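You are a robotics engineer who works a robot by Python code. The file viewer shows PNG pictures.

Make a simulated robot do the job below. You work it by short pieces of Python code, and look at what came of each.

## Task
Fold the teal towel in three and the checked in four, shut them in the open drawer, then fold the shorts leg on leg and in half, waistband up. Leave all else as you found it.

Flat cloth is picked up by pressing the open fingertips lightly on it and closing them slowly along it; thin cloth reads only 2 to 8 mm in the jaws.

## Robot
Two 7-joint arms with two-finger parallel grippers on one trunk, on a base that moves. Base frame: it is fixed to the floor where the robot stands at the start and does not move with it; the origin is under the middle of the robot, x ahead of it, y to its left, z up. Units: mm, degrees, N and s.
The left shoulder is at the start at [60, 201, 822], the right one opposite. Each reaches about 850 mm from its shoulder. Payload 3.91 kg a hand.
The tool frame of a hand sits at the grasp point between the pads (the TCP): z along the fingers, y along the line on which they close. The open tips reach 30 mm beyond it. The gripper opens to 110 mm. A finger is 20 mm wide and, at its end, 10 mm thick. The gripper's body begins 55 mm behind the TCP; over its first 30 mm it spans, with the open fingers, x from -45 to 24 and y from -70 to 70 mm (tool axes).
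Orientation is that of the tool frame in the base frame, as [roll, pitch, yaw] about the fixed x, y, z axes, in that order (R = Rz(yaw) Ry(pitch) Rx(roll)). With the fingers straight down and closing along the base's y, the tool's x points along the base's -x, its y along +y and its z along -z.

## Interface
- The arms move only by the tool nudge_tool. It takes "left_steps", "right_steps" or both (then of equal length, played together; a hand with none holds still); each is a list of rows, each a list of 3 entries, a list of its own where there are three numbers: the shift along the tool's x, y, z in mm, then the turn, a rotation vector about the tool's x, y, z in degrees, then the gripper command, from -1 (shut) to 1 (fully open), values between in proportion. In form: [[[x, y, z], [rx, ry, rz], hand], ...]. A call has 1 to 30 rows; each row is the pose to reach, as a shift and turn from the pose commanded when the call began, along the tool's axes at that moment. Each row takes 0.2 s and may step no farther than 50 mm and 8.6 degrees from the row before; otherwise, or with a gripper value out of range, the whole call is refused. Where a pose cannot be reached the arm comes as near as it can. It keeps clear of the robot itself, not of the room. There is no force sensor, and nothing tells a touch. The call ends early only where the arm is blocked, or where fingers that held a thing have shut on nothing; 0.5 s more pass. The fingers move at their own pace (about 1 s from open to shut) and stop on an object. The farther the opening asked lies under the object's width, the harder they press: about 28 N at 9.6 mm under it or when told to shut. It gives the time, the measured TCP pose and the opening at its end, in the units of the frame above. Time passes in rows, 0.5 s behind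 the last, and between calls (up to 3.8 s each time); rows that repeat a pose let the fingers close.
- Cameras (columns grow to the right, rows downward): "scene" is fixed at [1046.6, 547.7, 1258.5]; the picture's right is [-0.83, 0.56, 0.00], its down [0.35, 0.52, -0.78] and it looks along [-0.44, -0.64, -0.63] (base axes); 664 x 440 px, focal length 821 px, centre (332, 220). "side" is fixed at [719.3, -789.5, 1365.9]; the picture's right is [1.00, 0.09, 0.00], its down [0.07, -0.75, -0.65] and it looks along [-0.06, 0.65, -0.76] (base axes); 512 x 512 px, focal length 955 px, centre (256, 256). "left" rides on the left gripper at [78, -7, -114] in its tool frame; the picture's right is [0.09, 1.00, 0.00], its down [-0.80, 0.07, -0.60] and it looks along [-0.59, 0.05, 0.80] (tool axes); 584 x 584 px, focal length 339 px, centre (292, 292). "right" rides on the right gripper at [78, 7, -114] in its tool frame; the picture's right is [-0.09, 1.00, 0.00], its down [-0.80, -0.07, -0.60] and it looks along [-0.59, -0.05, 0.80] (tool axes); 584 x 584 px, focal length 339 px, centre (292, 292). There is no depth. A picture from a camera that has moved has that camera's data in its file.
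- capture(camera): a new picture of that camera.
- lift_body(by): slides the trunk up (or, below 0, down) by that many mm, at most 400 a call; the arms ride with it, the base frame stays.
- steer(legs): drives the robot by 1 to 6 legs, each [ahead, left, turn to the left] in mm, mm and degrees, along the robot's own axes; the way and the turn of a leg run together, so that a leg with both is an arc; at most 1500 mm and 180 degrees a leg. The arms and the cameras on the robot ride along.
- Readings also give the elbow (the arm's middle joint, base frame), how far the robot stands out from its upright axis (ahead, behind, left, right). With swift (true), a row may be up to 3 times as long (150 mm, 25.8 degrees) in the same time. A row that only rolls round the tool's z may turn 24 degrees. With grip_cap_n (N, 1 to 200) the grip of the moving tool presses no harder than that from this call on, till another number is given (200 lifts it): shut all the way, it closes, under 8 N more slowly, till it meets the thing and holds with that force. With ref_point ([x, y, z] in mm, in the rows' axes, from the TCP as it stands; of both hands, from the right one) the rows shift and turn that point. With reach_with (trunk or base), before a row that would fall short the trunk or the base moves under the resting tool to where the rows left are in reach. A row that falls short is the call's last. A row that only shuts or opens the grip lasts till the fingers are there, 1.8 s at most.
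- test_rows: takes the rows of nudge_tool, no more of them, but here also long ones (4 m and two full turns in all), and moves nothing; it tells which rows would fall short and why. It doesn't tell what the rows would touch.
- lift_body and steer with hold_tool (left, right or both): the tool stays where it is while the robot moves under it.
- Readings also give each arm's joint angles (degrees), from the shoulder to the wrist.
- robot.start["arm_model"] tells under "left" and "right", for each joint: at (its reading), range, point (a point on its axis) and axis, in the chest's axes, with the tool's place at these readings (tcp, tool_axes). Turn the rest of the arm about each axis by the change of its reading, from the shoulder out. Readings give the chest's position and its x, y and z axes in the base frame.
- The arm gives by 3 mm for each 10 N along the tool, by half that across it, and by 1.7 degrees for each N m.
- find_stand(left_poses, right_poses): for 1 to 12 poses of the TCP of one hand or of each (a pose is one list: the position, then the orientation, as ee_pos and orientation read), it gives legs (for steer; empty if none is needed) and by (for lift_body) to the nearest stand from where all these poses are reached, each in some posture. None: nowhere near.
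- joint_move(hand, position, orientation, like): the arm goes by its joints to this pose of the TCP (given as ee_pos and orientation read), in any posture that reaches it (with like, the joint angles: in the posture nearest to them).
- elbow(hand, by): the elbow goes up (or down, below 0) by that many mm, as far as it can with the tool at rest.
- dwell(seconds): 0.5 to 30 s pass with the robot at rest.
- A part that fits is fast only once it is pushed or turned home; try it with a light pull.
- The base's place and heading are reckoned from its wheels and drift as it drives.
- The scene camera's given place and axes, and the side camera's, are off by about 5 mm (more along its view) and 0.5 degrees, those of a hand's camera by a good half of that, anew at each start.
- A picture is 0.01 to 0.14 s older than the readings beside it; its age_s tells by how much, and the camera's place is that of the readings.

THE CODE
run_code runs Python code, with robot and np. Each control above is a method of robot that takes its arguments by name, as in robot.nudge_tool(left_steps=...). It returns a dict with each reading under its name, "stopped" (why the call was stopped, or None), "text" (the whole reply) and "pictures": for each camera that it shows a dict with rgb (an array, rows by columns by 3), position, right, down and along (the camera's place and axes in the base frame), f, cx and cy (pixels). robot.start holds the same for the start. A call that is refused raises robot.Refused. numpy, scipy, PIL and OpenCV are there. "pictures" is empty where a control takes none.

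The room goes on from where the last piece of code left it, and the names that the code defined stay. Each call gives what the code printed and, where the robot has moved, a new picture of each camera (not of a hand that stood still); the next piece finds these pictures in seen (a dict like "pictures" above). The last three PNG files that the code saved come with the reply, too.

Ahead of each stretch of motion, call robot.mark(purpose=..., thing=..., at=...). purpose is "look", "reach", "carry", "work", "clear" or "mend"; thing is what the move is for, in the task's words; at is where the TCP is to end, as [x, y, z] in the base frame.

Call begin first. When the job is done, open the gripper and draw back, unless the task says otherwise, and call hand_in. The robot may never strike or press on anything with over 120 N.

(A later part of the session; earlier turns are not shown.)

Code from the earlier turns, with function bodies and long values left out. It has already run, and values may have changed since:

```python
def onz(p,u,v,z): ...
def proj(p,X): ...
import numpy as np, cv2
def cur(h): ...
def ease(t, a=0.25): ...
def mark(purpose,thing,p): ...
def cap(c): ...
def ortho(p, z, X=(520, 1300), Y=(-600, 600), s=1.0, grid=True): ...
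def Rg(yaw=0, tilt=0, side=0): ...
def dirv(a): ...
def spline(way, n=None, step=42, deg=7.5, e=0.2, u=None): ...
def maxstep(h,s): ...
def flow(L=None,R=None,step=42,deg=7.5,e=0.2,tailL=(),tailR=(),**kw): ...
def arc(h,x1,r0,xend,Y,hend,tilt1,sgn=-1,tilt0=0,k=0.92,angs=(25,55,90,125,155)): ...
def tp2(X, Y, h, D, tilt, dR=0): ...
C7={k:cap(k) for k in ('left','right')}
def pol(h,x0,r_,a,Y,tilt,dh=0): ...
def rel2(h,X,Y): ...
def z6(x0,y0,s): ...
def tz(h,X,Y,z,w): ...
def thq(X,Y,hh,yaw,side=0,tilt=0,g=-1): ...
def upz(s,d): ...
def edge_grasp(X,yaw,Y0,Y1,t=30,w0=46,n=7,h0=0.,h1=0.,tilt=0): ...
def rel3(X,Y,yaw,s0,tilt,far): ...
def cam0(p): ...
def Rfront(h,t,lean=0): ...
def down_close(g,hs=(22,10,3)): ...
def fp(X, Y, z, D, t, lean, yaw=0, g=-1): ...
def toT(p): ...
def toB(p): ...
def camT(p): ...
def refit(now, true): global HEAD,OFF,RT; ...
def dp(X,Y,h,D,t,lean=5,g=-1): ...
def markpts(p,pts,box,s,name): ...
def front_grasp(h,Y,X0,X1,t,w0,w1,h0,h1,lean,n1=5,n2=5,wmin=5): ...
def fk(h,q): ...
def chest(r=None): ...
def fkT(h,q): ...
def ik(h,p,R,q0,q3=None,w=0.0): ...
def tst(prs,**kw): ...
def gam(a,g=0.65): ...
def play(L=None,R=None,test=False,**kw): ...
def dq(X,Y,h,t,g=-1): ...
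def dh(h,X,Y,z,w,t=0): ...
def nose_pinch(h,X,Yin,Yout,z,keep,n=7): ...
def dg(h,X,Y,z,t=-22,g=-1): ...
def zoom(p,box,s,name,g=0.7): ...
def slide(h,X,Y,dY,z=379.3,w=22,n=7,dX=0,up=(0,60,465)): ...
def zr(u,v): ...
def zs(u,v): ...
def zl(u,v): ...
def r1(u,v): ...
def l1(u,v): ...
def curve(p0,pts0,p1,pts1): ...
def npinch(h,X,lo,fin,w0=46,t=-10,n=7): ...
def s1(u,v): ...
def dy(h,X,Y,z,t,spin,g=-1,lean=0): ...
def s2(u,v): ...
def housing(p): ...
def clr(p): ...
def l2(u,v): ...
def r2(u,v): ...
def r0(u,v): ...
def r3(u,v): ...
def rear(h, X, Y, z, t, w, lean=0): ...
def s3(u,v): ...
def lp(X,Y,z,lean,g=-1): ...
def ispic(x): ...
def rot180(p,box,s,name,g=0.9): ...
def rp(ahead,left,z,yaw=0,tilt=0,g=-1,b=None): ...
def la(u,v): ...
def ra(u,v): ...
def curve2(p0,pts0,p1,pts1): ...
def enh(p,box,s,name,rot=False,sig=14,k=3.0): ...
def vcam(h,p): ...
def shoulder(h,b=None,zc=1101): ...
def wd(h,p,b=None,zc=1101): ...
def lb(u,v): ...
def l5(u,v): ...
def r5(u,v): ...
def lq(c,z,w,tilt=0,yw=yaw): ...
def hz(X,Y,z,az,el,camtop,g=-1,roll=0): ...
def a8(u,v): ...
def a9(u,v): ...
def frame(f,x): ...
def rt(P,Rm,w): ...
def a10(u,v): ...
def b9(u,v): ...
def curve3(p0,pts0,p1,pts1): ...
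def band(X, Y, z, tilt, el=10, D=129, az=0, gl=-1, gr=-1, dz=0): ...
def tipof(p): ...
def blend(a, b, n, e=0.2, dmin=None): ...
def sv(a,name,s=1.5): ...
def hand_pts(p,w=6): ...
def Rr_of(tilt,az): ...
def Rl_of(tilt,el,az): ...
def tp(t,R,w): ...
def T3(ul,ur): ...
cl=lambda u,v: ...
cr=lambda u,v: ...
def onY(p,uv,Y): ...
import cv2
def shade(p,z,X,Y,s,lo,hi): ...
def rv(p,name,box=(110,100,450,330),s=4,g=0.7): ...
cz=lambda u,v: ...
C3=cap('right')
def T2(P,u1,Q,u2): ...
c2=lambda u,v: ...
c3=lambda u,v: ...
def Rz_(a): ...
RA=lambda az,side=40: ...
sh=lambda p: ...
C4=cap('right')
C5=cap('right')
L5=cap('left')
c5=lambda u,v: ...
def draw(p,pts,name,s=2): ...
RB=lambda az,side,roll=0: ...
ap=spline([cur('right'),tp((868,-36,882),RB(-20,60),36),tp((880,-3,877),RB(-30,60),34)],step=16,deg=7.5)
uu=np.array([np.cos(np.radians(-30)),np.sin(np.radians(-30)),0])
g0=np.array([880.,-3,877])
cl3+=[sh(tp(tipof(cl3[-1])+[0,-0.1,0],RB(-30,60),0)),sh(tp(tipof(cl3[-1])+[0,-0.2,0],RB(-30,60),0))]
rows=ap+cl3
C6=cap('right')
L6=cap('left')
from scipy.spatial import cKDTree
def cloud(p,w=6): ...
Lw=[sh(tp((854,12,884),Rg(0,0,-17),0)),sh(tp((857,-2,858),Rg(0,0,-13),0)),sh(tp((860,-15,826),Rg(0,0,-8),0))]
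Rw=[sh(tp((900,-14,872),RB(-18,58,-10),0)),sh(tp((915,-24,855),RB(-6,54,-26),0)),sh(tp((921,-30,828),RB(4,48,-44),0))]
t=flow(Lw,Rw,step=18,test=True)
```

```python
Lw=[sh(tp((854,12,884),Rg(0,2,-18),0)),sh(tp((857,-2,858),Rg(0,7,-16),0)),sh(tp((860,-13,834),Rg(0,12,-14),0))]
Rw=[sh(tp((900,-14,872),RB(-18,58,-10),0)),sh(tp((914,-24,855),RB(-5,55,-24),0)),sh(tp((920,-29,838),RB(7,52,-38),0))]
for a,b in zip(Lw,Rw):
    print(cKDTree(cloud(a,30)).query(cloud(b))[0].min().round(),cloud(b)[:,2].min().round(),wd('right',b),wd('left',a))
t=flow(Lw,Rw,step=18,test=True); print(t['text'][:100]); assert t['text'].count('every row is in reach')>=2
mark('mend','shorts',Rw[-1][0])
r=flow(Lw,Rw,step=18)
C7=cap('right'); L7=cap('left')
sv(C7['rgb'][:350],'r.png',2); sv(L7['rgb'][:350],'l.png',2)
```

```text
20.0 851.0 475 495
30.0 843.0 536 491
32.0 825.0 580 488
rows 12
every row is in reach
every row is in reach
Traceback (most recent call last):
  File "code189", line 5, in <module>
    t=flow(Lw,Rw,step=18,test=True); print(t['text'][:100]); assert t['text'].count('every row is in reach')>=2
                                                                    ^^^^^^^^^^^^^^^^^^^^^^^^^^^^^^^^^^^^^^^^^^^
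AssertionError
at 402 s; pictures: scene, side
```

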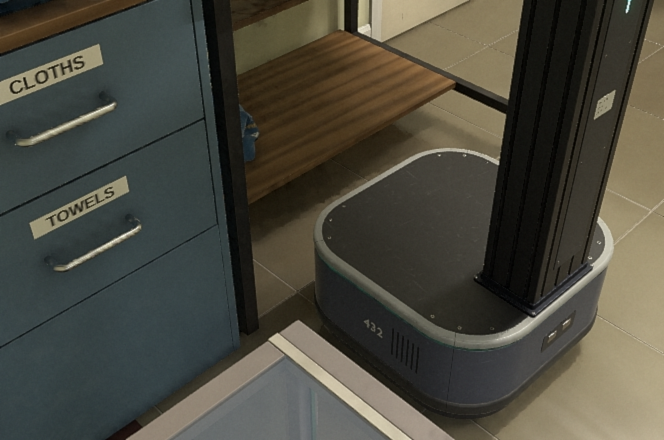

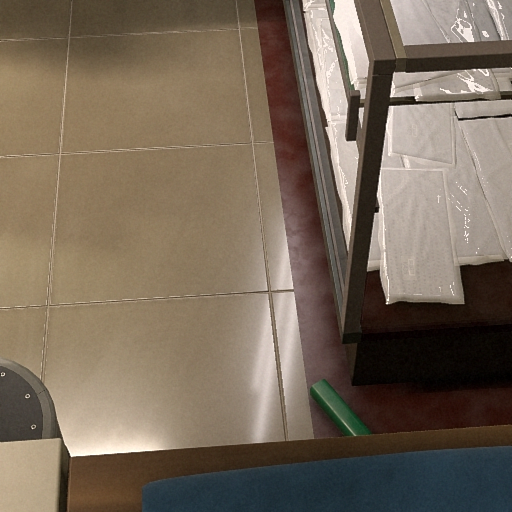

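```python
assert t['text'].strip()=='every row is in reach'
e0=tipof(Lw[-1]); Re=Lw[-1][1]; fe=Re[:,2]
tailL=[tp(e0+[0,-3,0],Re,16),tp(e0+[0,-7,1],Re,26),tp(e0+[0,-10,2],Re,30),tp(e0+[0,-11,2]-6*fe,Re,30),tp(e0+[0,-11,2]-20*fe,Re,32),tp(e0+[0,-10,2]-44*fe,Re,40),
       tp((838,2,912),Rg(0,11,-12),55),tp((820,20,946),Rg(0,9,-10),75),tp((798,42,976),Rg(0,7,-7),95),tp((776,64,1000),Rg(0,5,-4),110),tp((760,80,1016),Rg(0,3,-2),110),tp((753,87,1022),Rg(0,2,0),110)]
r0=tipof(Rw[-1])
tailR=[sh(tp(r0+np.array([4,-4,-8])*ease(min(1,(i+1)/12)),RB(7,52,-38-6*(i+1)/12),0)) for i in range(12)]
v=vcam('left',tailL[-1]); print([np.round(proj(v,np.array(q,float))) for q in [(685,-50,815),(940,-50,815),(685,250,815),(940,250,815)]])
t=flow(Lw,Rw,step=18,tailL=tailL,tailR=tailR,test=True); assert t['text'].strip()=='every row is in reach'
mark('mend','shorts',tailR[-1][0])
r=flow(Lw,Rw,step=18,tailL=tailL,tailR=tailR)
C7=cap('right'); L7=cap('left')
sv(C7['rgb'][:350],'r.png',2); sv(ortho(L7,825,(650,990),(-100,290),3),'o.png',1)
```

```text
[array([131.,  25.]), array([172., 278.]), array([491.,  63.]), array([403., 295.])]
rows 24
every row is in reach
rows 24
t 407.3 stopped: None
  left T [ 751.6   87.4 1052.9] cmd-meas [ 0.3 -0.4 -0.9] ang 0.2 w 110.0 q [-78.6, 56.3, -69.3, 96.7, 34.9, 66.3, 4.5] elb [ 451.  111. 1373.]
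  right T [926.7 -55.5 848.2] cmd-meas [ 0.2 -1.   0.3] ang 0.2 w 2.6 q [34.3, 83.2, 53.8, 52.9, -26.6, 71.9, -143.6] elb [ 659. -296. 1075.]
  chest [ 338.  107. 1102.] base [164.8, -326.1, -84.2]
at 407 s; pictures: scene, right, left, side, r.png, o.png
```

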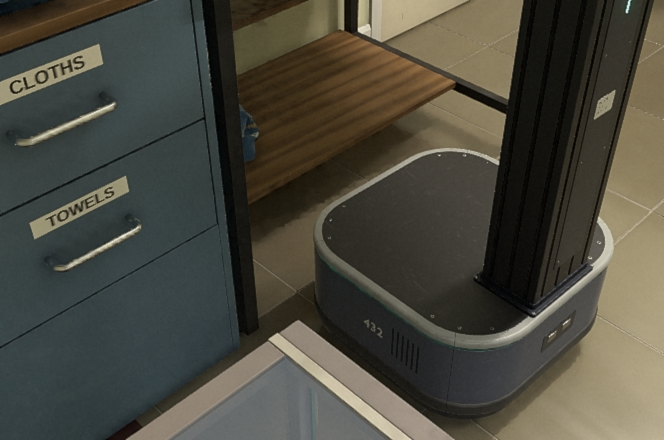

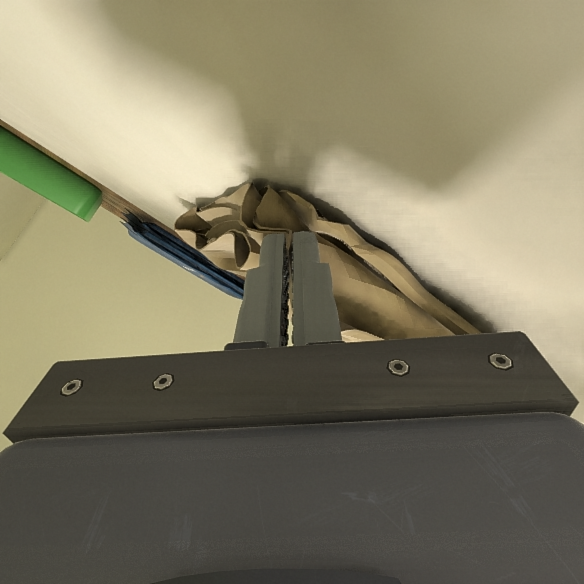

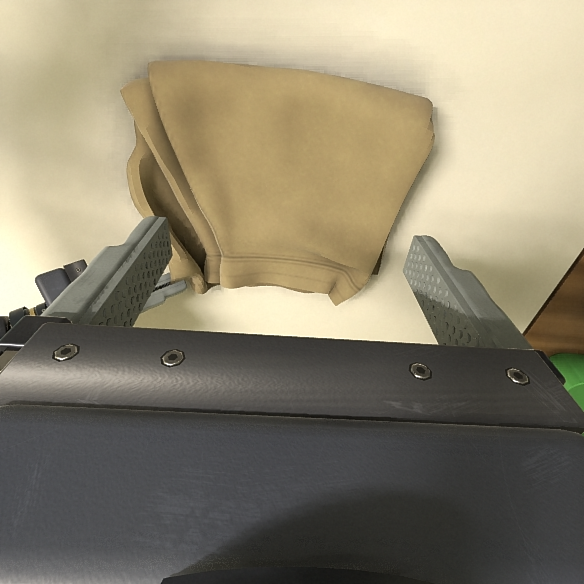

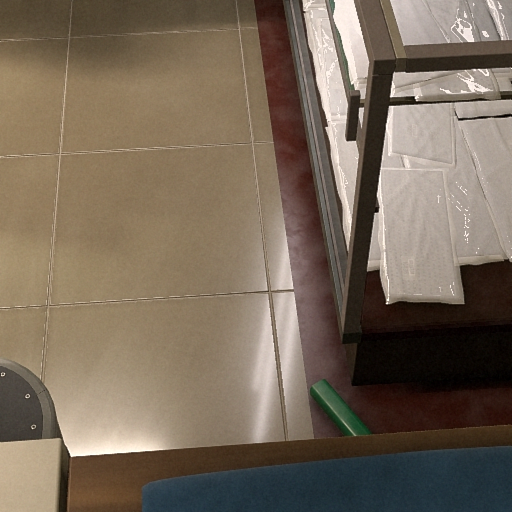

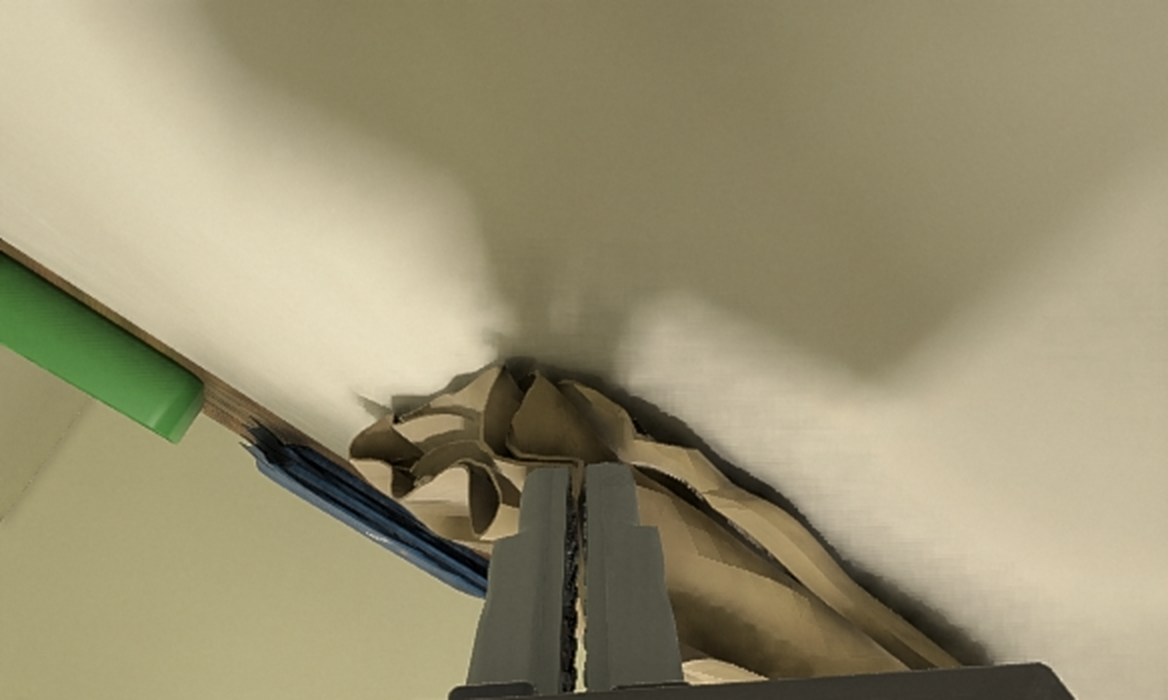

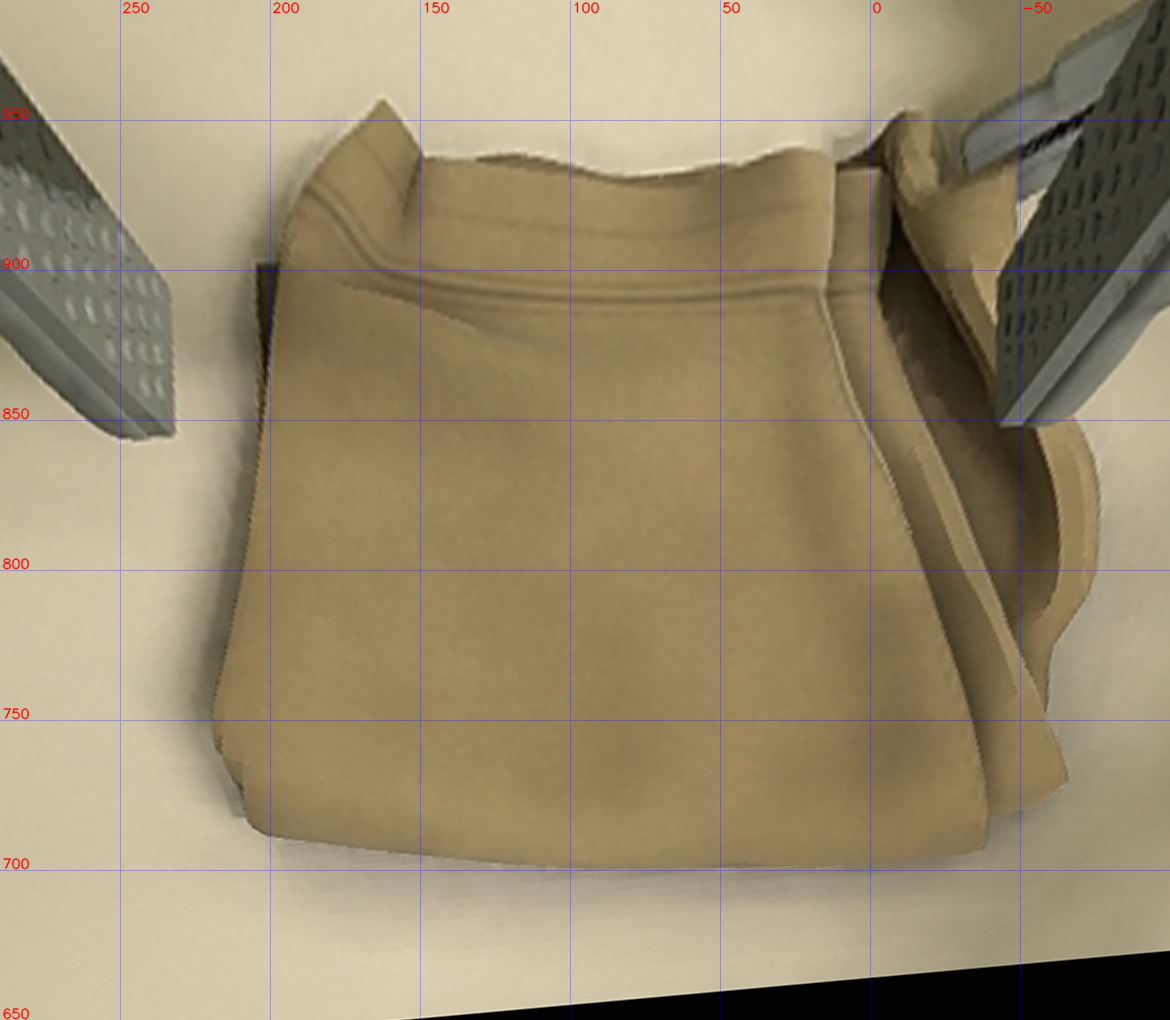

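```python
def upright(p,target,fov=50,size=(1400,800),g=0.6):
    o=np.array(p['position']); f=np.array(target,float)-o; f/=np.linalg.norm(f); r_=np.cross(f,[0,0,1]); r_/=np.linalg.norm(r_); d=np.cross(f,r_)
    F=size[0]/2/np.tan(np.radians(fov/2)); uu,vv=np.meshgrid(np.arange(size[0])-size[0]/2,np.arange(size[1])-size[1]/2)
    D=f*F+uu[...,None]*r_+vv[...,None]*d
    z=D@np.array(p['along']); mx=(p['cx']+p['f']*(D@np.array(p['right']))/z).astype(np.float32); my=(p['cy']+p['f']*(D@np.array(p['down']))/z).astype(np.float32)
    im=cv2.remap(np.ascontiguousarray(p['rgb']),mx,my,cv2.INTER_CUBIC).astype(float)
    q=dict(position=o,right=r_,down=d,along=f,f=F,cx=size[0]/2,cy=size[1]/2,rgb=np.clip(255*(im/255)**g*1.05,0,255).astype(np.uint8))
    return q
U7=upright(C7,(905,-20,822),fov=48); sv(U7['rgb'],'r.png',1); print(C7['position'])
a=L7['rgb'][130:310,105:265][::-1,::-1].astype(float); sv(np.clip(255*(a/255)**0.7,0,255),'l.png',6)
```

```text
[ 990.4 -176.1  870.5]
at 407 s; pictures: r.png, l.png
```

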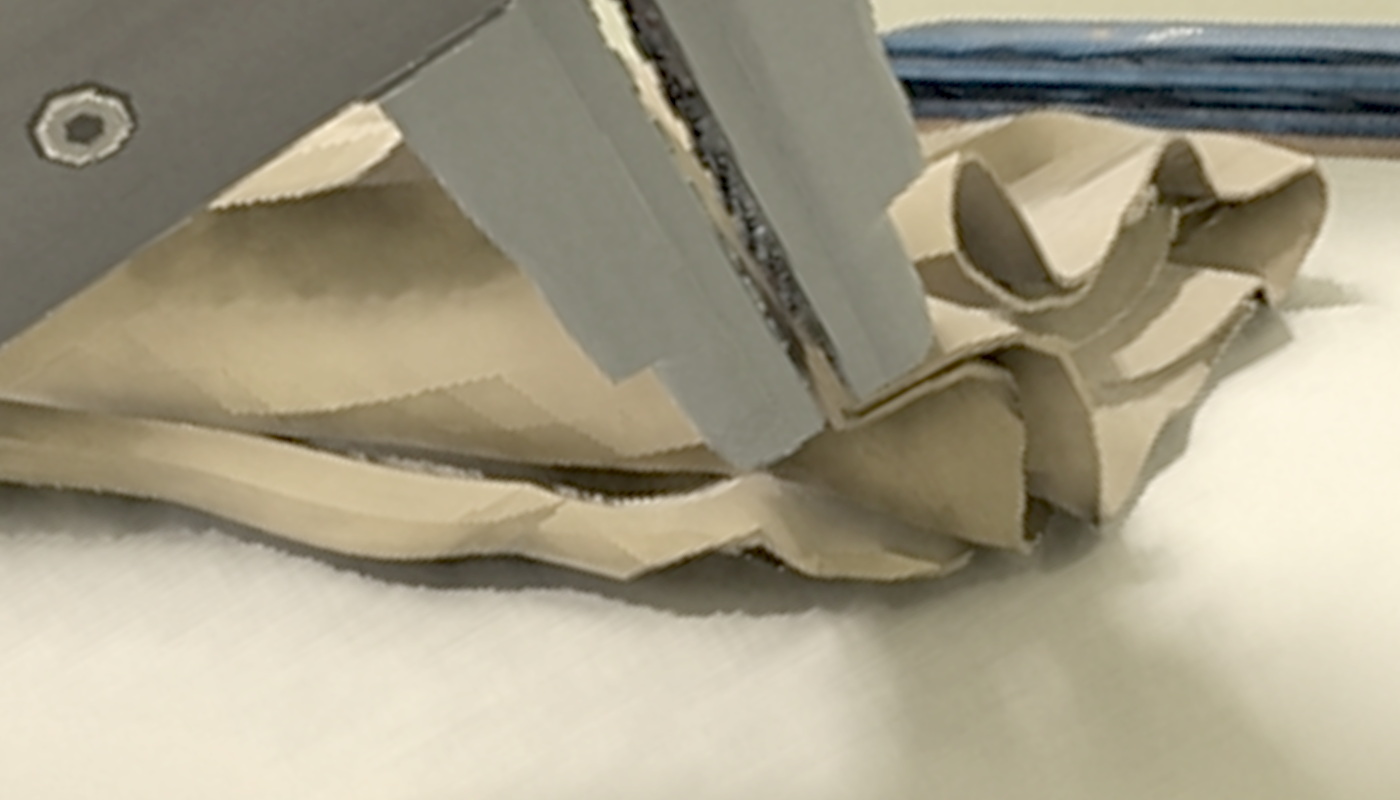

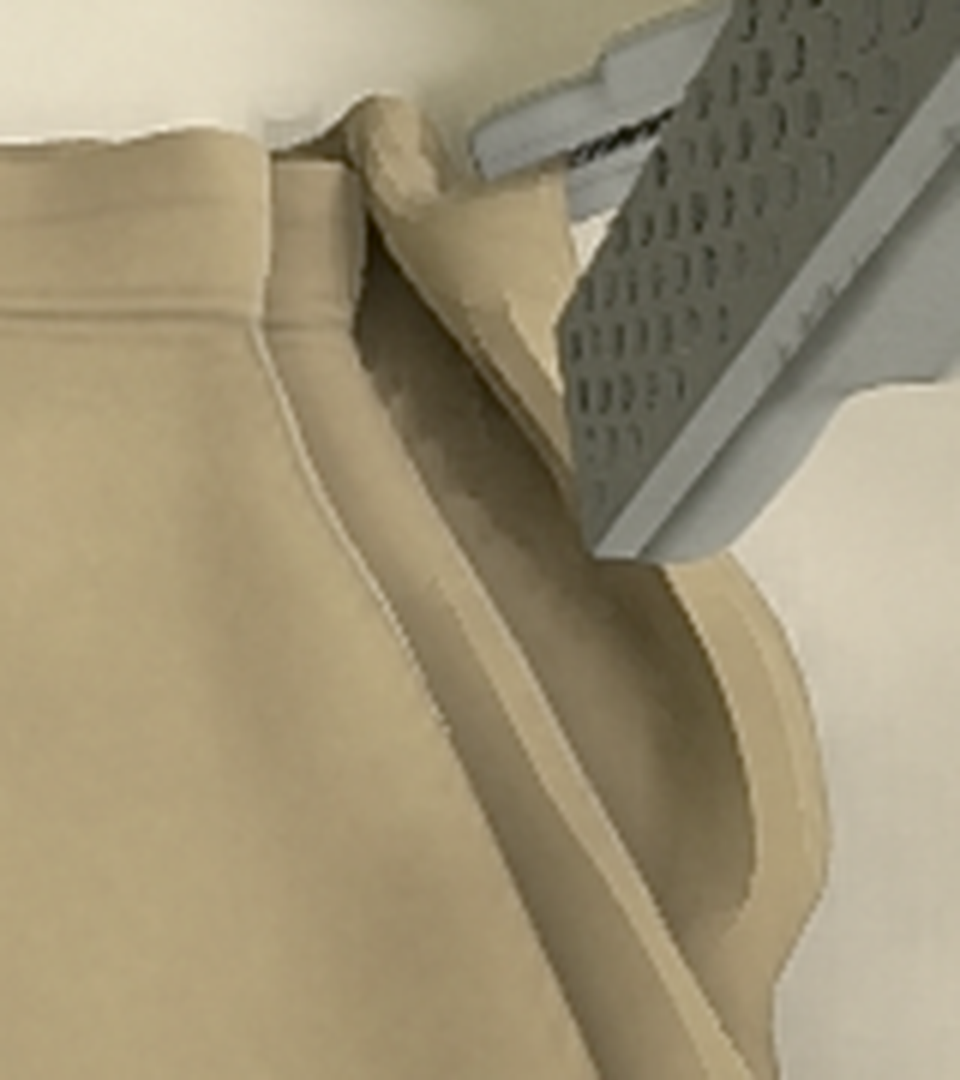

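```python
Rw=[sh(tp((924,-46,846),RB(8,58,-32),0)),sh(tp((922,-54,866),RB(8,68,-18),0))]
print([cloud(p)[:,2].min().round() for p in Rw],[hand_pts(p)[:,2].min().round() for p in Rw],vcam('right',Rw[-1])['position'],[wd('right',p) for p in Rw])
v=vcam('right',Rw[-1]); print(proj(v,np.array([930,-25,805.])))
t=flow(None,Rw,step=20,test=True); assert t['text'].strip()=='every row is in reach'
assert min(hand_pts(p)[:,2].min() for p in Rw)>812
mark('mend','shorts',Rw[-1][0])
r=flow(None,Rw,step=20)
C8=cap('right'); L8=cap('left')
U8=upright(C8,(905,-25,822),fov=48); sv(U8['rgb'],'r.png',1); sv(ortho(L8,825,(650,990),(-120,270),3),'o.png',1)
```

```text
[np.float64(830.0), np.float64(817.0)] [np.float64(823.0), np.float64(813.0)] [ 961.8 -212.1  849.2] [598, 610]
[289.3 112.9]
rows 6
every row is in reach
rows 6
t 408.7 stopped: None
  left T [ 751.7   87.2 1052.6] cmd-meas [ 0.3 -0.2 -0.6] ang 0.2 w 110.0 q [-78.5, 56.3, -69.3, 96.7, 34.9, 66.3, 4.4] elb [ 452.  111. 1373.]
  right T [925.2 -80.6 877.1] cmd-meas [ 0.7 -0.9  0.1] ang 0.2 w 2.6 q [35.9, 86.4, 55.4, 42.9, -13.6, 85.3, -126.1] elb [ 655. -297. 1054.]
  chest [ 338.  107. 1102.] base [164.8, -326.1, -84.2]
at 409 s; pictures: scene, right, side, r.png, o.png
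```

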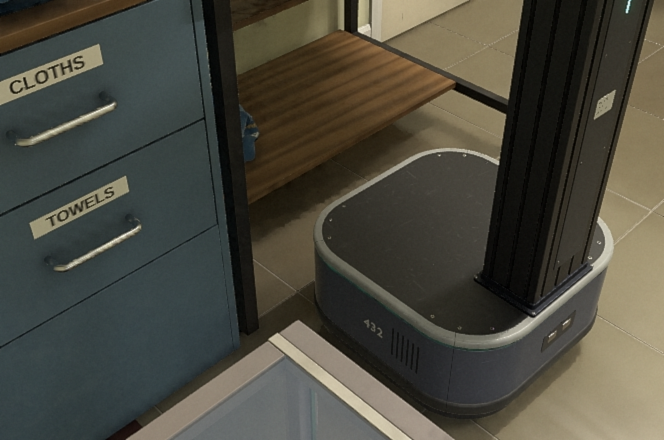

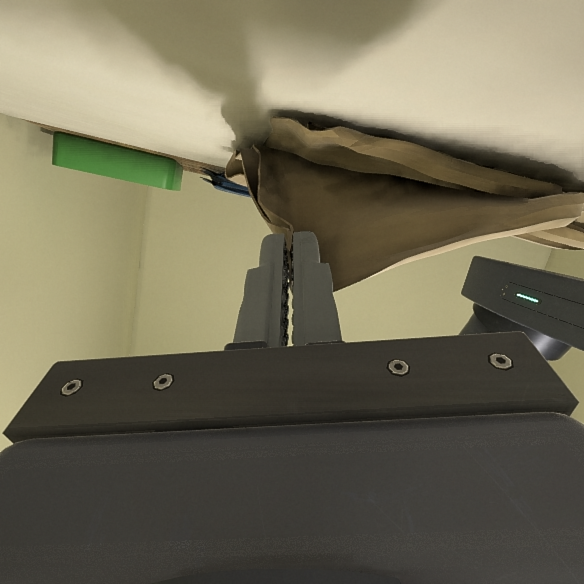

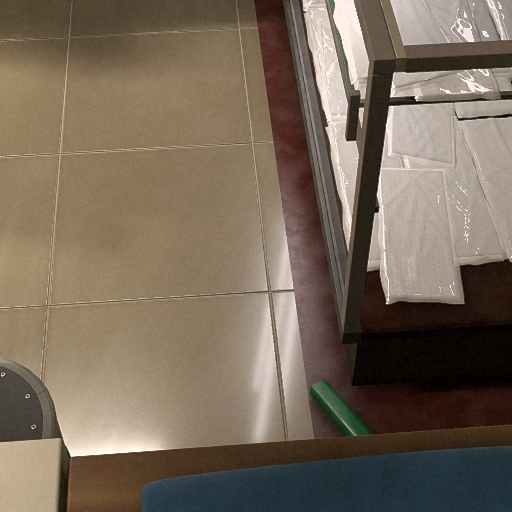

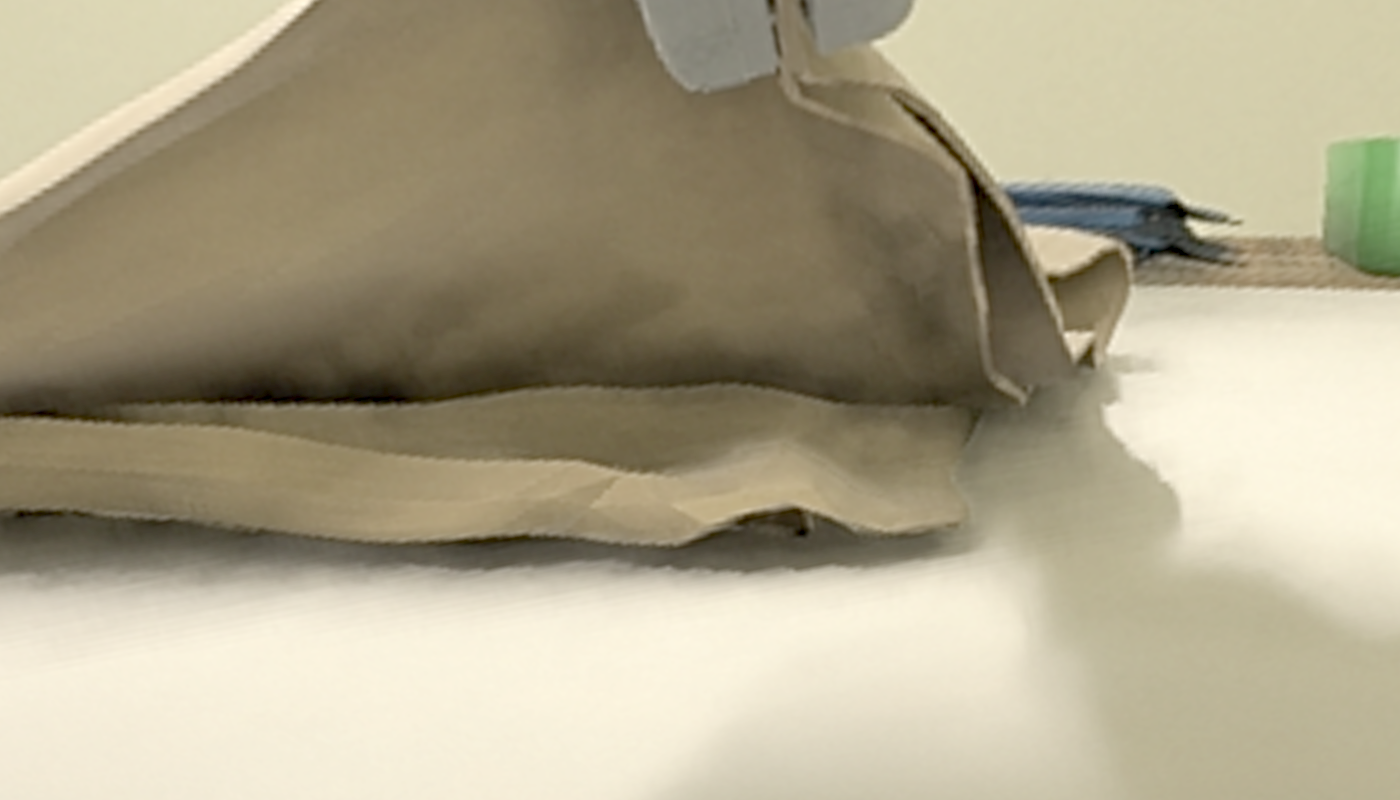

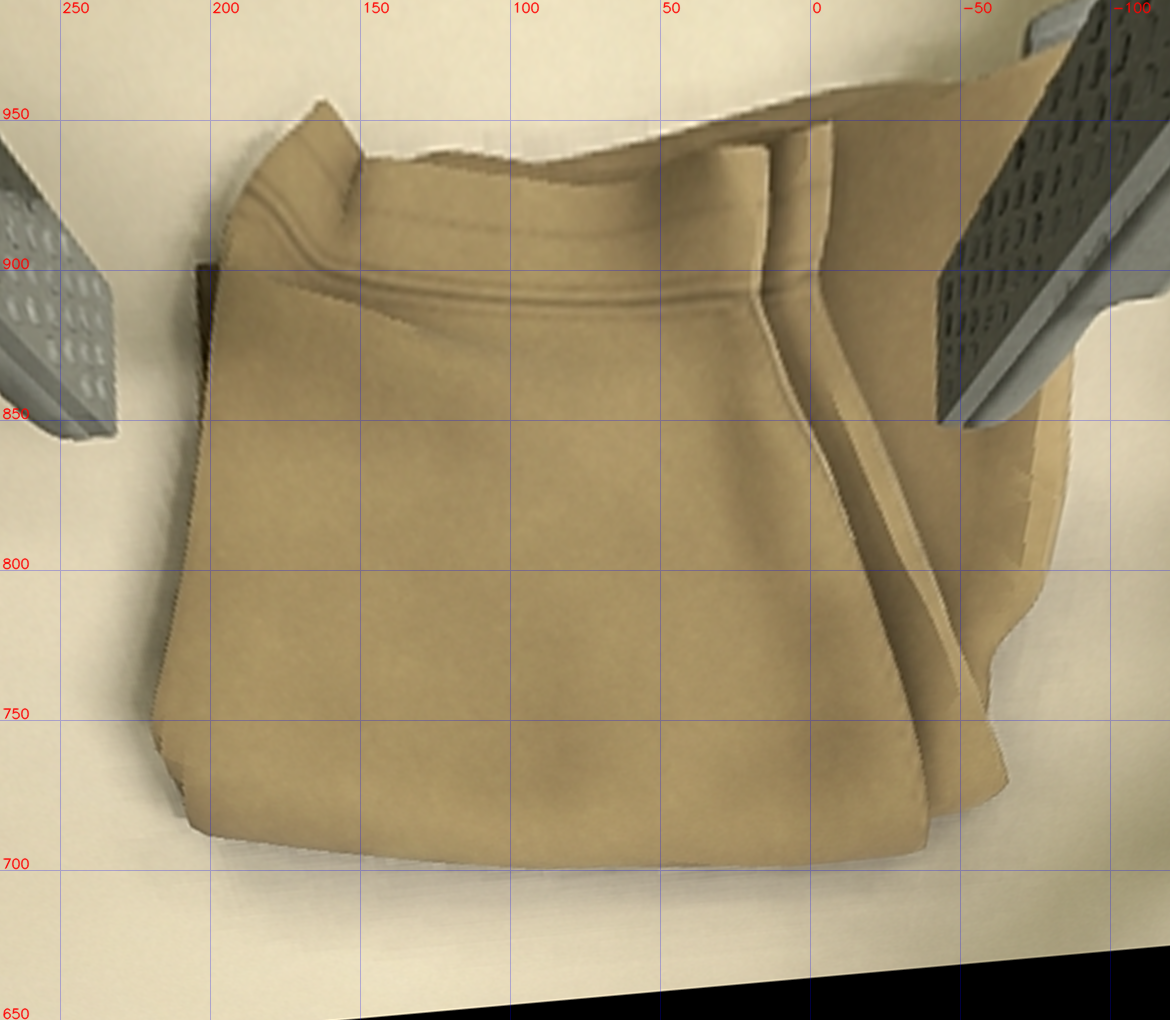

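```python
def contact_pose(c,R,w=2.6):
    P=np.array([(x,y,30) for x in (-9,9) for y in (-(w/2+9),w/2+9)],float)@R.T
    k=P[:,2].argmin(); return (np.array(c,float)-P[k],R,-1)
Rb=RB(5,44,-52)
a0=contact_pose((912,-14,822),Rb); print(tipof(a0).round(),tipof(contact_pose((912,-14,804),Rb)).round(),hand_pts(contact_pose((912,-14,804),Rb))[8:,2].min())
rows=spline([cur('right'),sh(tp((920,-32,856),RB(7,56,-35),0)),a0],step=22,deg=7.5)
rows+=[contact_pose(c,Rb) for c in [(912,-13,812),(912,-14,805.5),(913,-18,804),(914,-25,804),(916,-33,804),(918,-41,804),(919,-47,805.5),(921,-52,810),(924,-58,813),(926,-62,813)]]
print(len(rows),maxstep('right',rows),tipof(rows[-1]).round())
t=play(None,rows,test=True); print(t['text'][:200]); assert t['text'].strip()=='every row is in reach'
mark('mend','shorts',rows[-1][0])
r=play(None,rows)
C9=cap('right'); L9=cap('left')
U9=upright(C9,(905,-35,818),fov=55); sv(U9['rgb'],'r.png',1); sv(ortho(L9,825,(650,990),(-120,270),3),'o.png',1)
```

```text
[910.  -4. 831.] [910.  -4. 813.] 829.3334801862761
18 (np.float64(12.444246871295777), np.float64(6.284556293208562)) [924. -52. 822.]
every row is in reach
every row is in reach
t 412.7 stopped: None
  left T [ 751.6   87.1 1052.7] cmd-meas [ 0.4 -0.1 -0.7] ang 0.2 w 110.0 q [-78.5, 56.4, -69.2, 96.8, 35.0, 66.1, 4.4] elb [ 452.  111. 1374.]
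  right T [925.5 -72.6 843.8] cmd-meas [ 0.7 -0.4  0.3] ang 0.3 w 2.6 q [35.2, 80.0, 52.6, 57.5, -32.7, 67.6, -146.5] elb [ 654. -304. 1092.]
  chest [ 338.  107. 1103.] base [164.7, -326.1, -84.2]
at 413 s; pictures: scene, right, side, r.png, o.png
```

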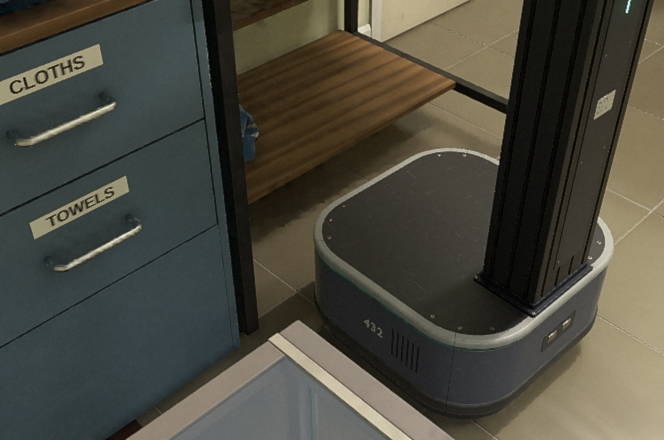

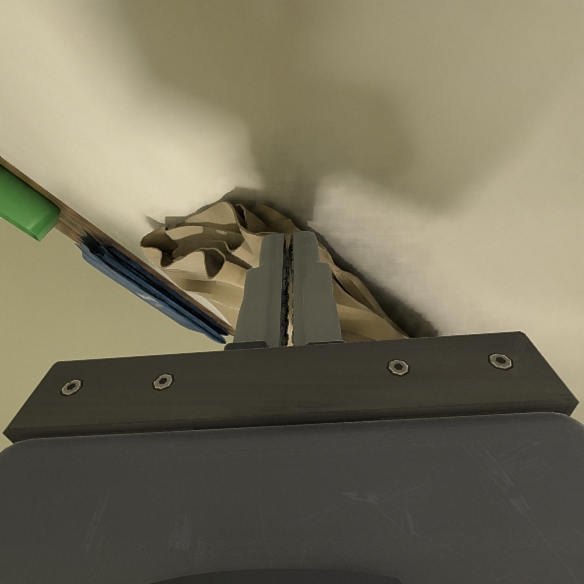

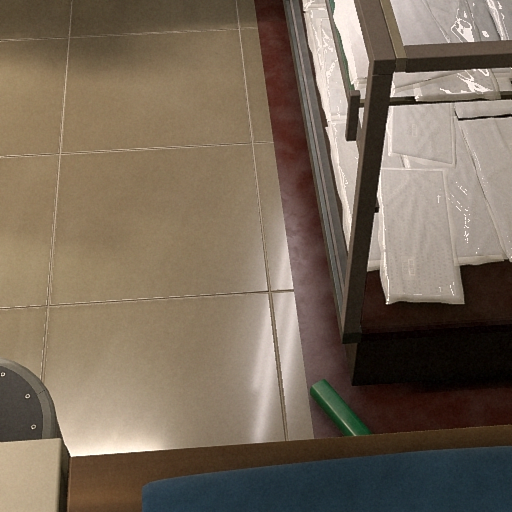

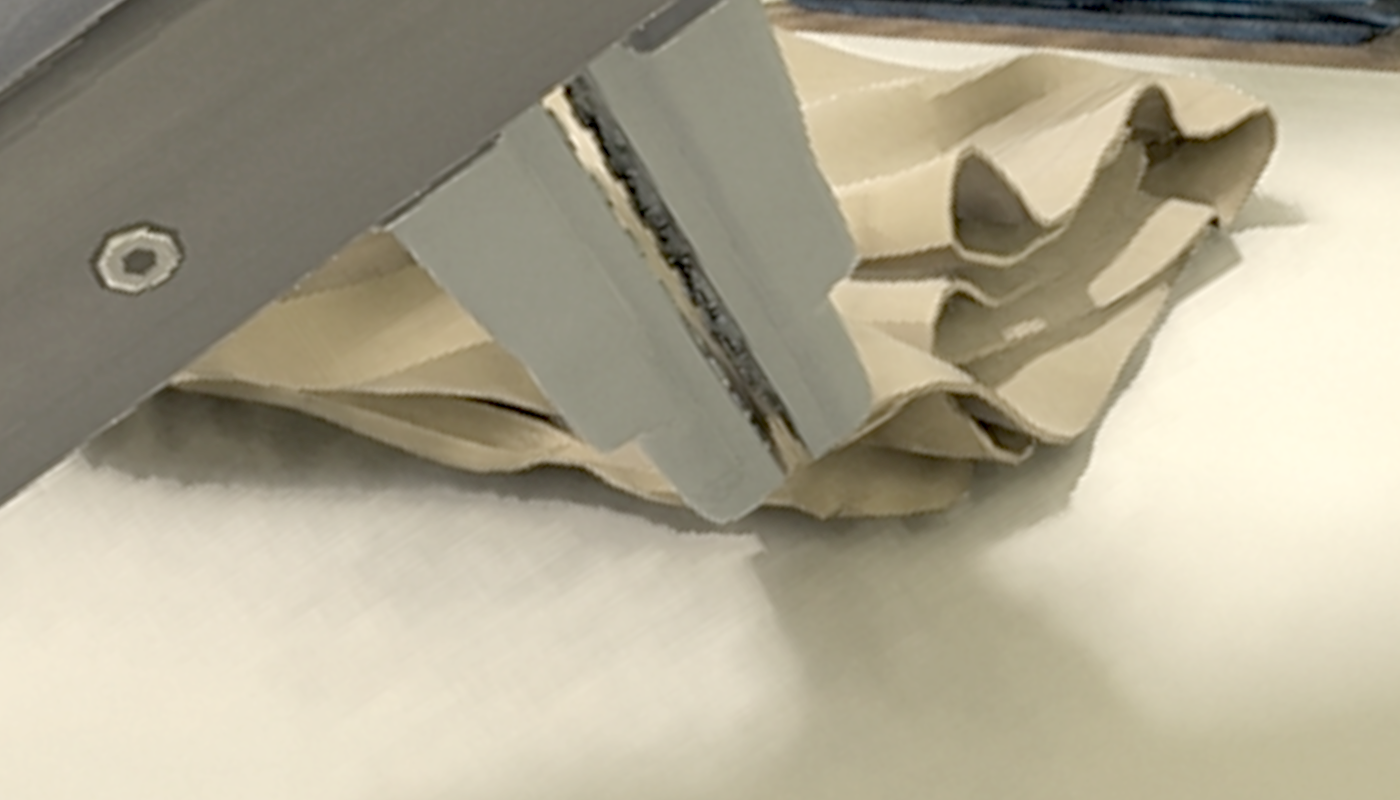

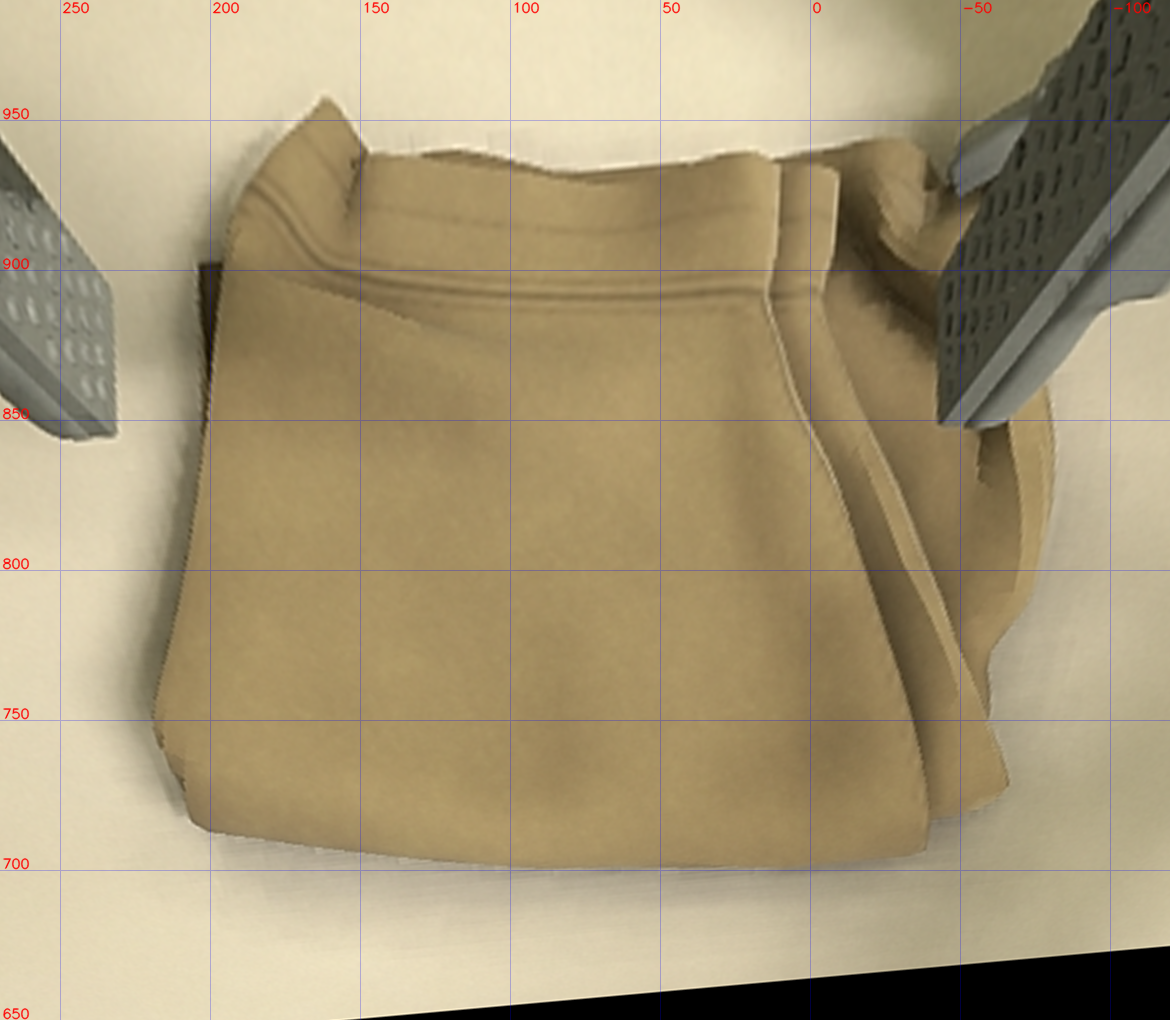

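```python
print(C9['position'])
for uv in [(965,500),(825,517),(680,503),(560,463),(480,470),(170,385)]:
    print(uv,[tuple(onz(U9,*uv,z)[:2].round()) for z in (805,809,813)])
print('U8',[[tuple(onz(U8,*uv,z)[:2].round()) for z in (805,809)] for uv in [(965,520),(690,542)]])
print('U7',[[tuple(onz(U7,*uv,z)[:2].round()) for z in (805,809)] for uv in [(960,565),(630,575)]])
```

```text
[ 991.9 -185.1  888.7]
(965, 500) [(np.float64(940.0), np.float64(-21.0)), (np.float64(942.0), np.float64(-29.0)), (np.float64(945.0), np.float64(-37.0))]
(825, 517) [(np.float64(925.0), np.float64(-35.0)), (np.float64(928.0), np.float64(-42.0)), (np.float64(931.0), np.float64(-50.0))]
(680, 503) [(np.float64(906.0), np.float64(-42.0)), (np.float64(910.0), np.float64(-48.0)), (np.float64(914.0), np.float64(-55.0))]
(560, 463) [(np.float64(883.0), np.float64(-39.0)), (np.float64(889.0), np.float64(-46.0)), (np.float64(894.0), np.float64(-53.0))]
(480, 470) [(np.float64(875.0), np.float64(-47.0)), (np.float64(880.0), np.float64(-54.0)), (np.float64(886.0), np.float64(-60.0))]
(170, 385) [(np.float64(808.0), np.float64(-47.0)), (np.float64(817.0), np.float64(-53.0)), (np.float64(825.0), np.float64(-60.0))]
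U8 [[(np.float64(936.0), np.float64(-7.0)), (np.float64(938.0), np.float64(-26.0))], [(np.float64(905.0), np.float64(-30.0)), (np.float64(910.0), np.float64(-46.0))]]
U7 [[(np.float64(936.0), np.float64(-14.0)), (np.float64(939.0), np.float64(-24.0))], [(np.float64(904.0), np.float64(-35.0)), (np.float64(909.0), np.float64(-43.0))]]
at 413 s; pictures: none, as the robot has not moved
```

```python
t0=tipof(cur('right')); fb=Rb[:,2]; yb=Rb[:,1]*np.sign(Rb[2,1])
rows=[sh(tp(t0+[1,-3,0],Rb,0)),tp(t0+[2,-6,0]+yb*3,Rb,14),tp(t0+[2,-7,0]+yb*7,Rb,22),tp(t0+[2,-8,0]+yb*9,Rb,24),tp(t0+[3,-14,0]+yb*9,Rb,24),tp(t0+[4,-26,1]+yb*9,Rb,26),tp(t0+[4,-42,6]+yb*9,Rb,30)]
fin=tp((815,-150,950),RB(0,36,0),110)
rows+=spline([rows[-1],tp((900,-125,880),RB(3,42,-35),60),fin],step=34,deg=7.5)
v=vcam('right',fin); print(v['position'],[np.round(proj(v,np.array(q,float))) for q in [(700,-75,805),(945,-75,805),(700,215,840),(945,200,840)]])
print(len(rows),maxstep('right',rows),min(hand_pts(p,24)[:,2].min() for p in rows))
t=play(None,rows,test=True); assert t['text'].strip()=='every row is in reach'
mark('clear','shorts',fin[0])
r=play(None,rows)
V={'left':cap('left'),'right':cap('right')}
U=upright(V['right'],(820,30,820),fov=55,g=0.8); sv(U['rgb'],'r.png',1); sv(ortho(V['left'],825,(650,990),(-120,270),3),'o.png',1)
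```

```text
[ 808.  -297.7 1020.7] [array([433., 106.]), array([133., 135.]), array([378., 274.]), array([222., 282.])]
17 (np.float64(25.93724976132201), np.float64(7.057721983562382)) 806.1677658905419
every row is in reach
t 416.5 stopped: None
  left T [ 751.8   87.1 1052.6] cmd-meas [ 0.2 -0.1 -0.6] ang 0.2 w 110.0 q [-78.4, 56.4, -69.3, 96.6, 34.9, 66.3, 4.4] elb [ 452.  111. 1372.]
  right T [ 814.6 -167.   974.2] cmd-meas [ 0.4 -0.7  0.1] ang 0.2 w 107.6 q [49.7, 44.9, 47.6, 88.3, -18.0, 63.6, -93.5] elb [ 534. -353. 1265.]
  chest [ 338.  107. 1102.] base [164.8, -326.1, -84.2]
at 417 s; pictures: scene, right, side, r.png, o.png
```

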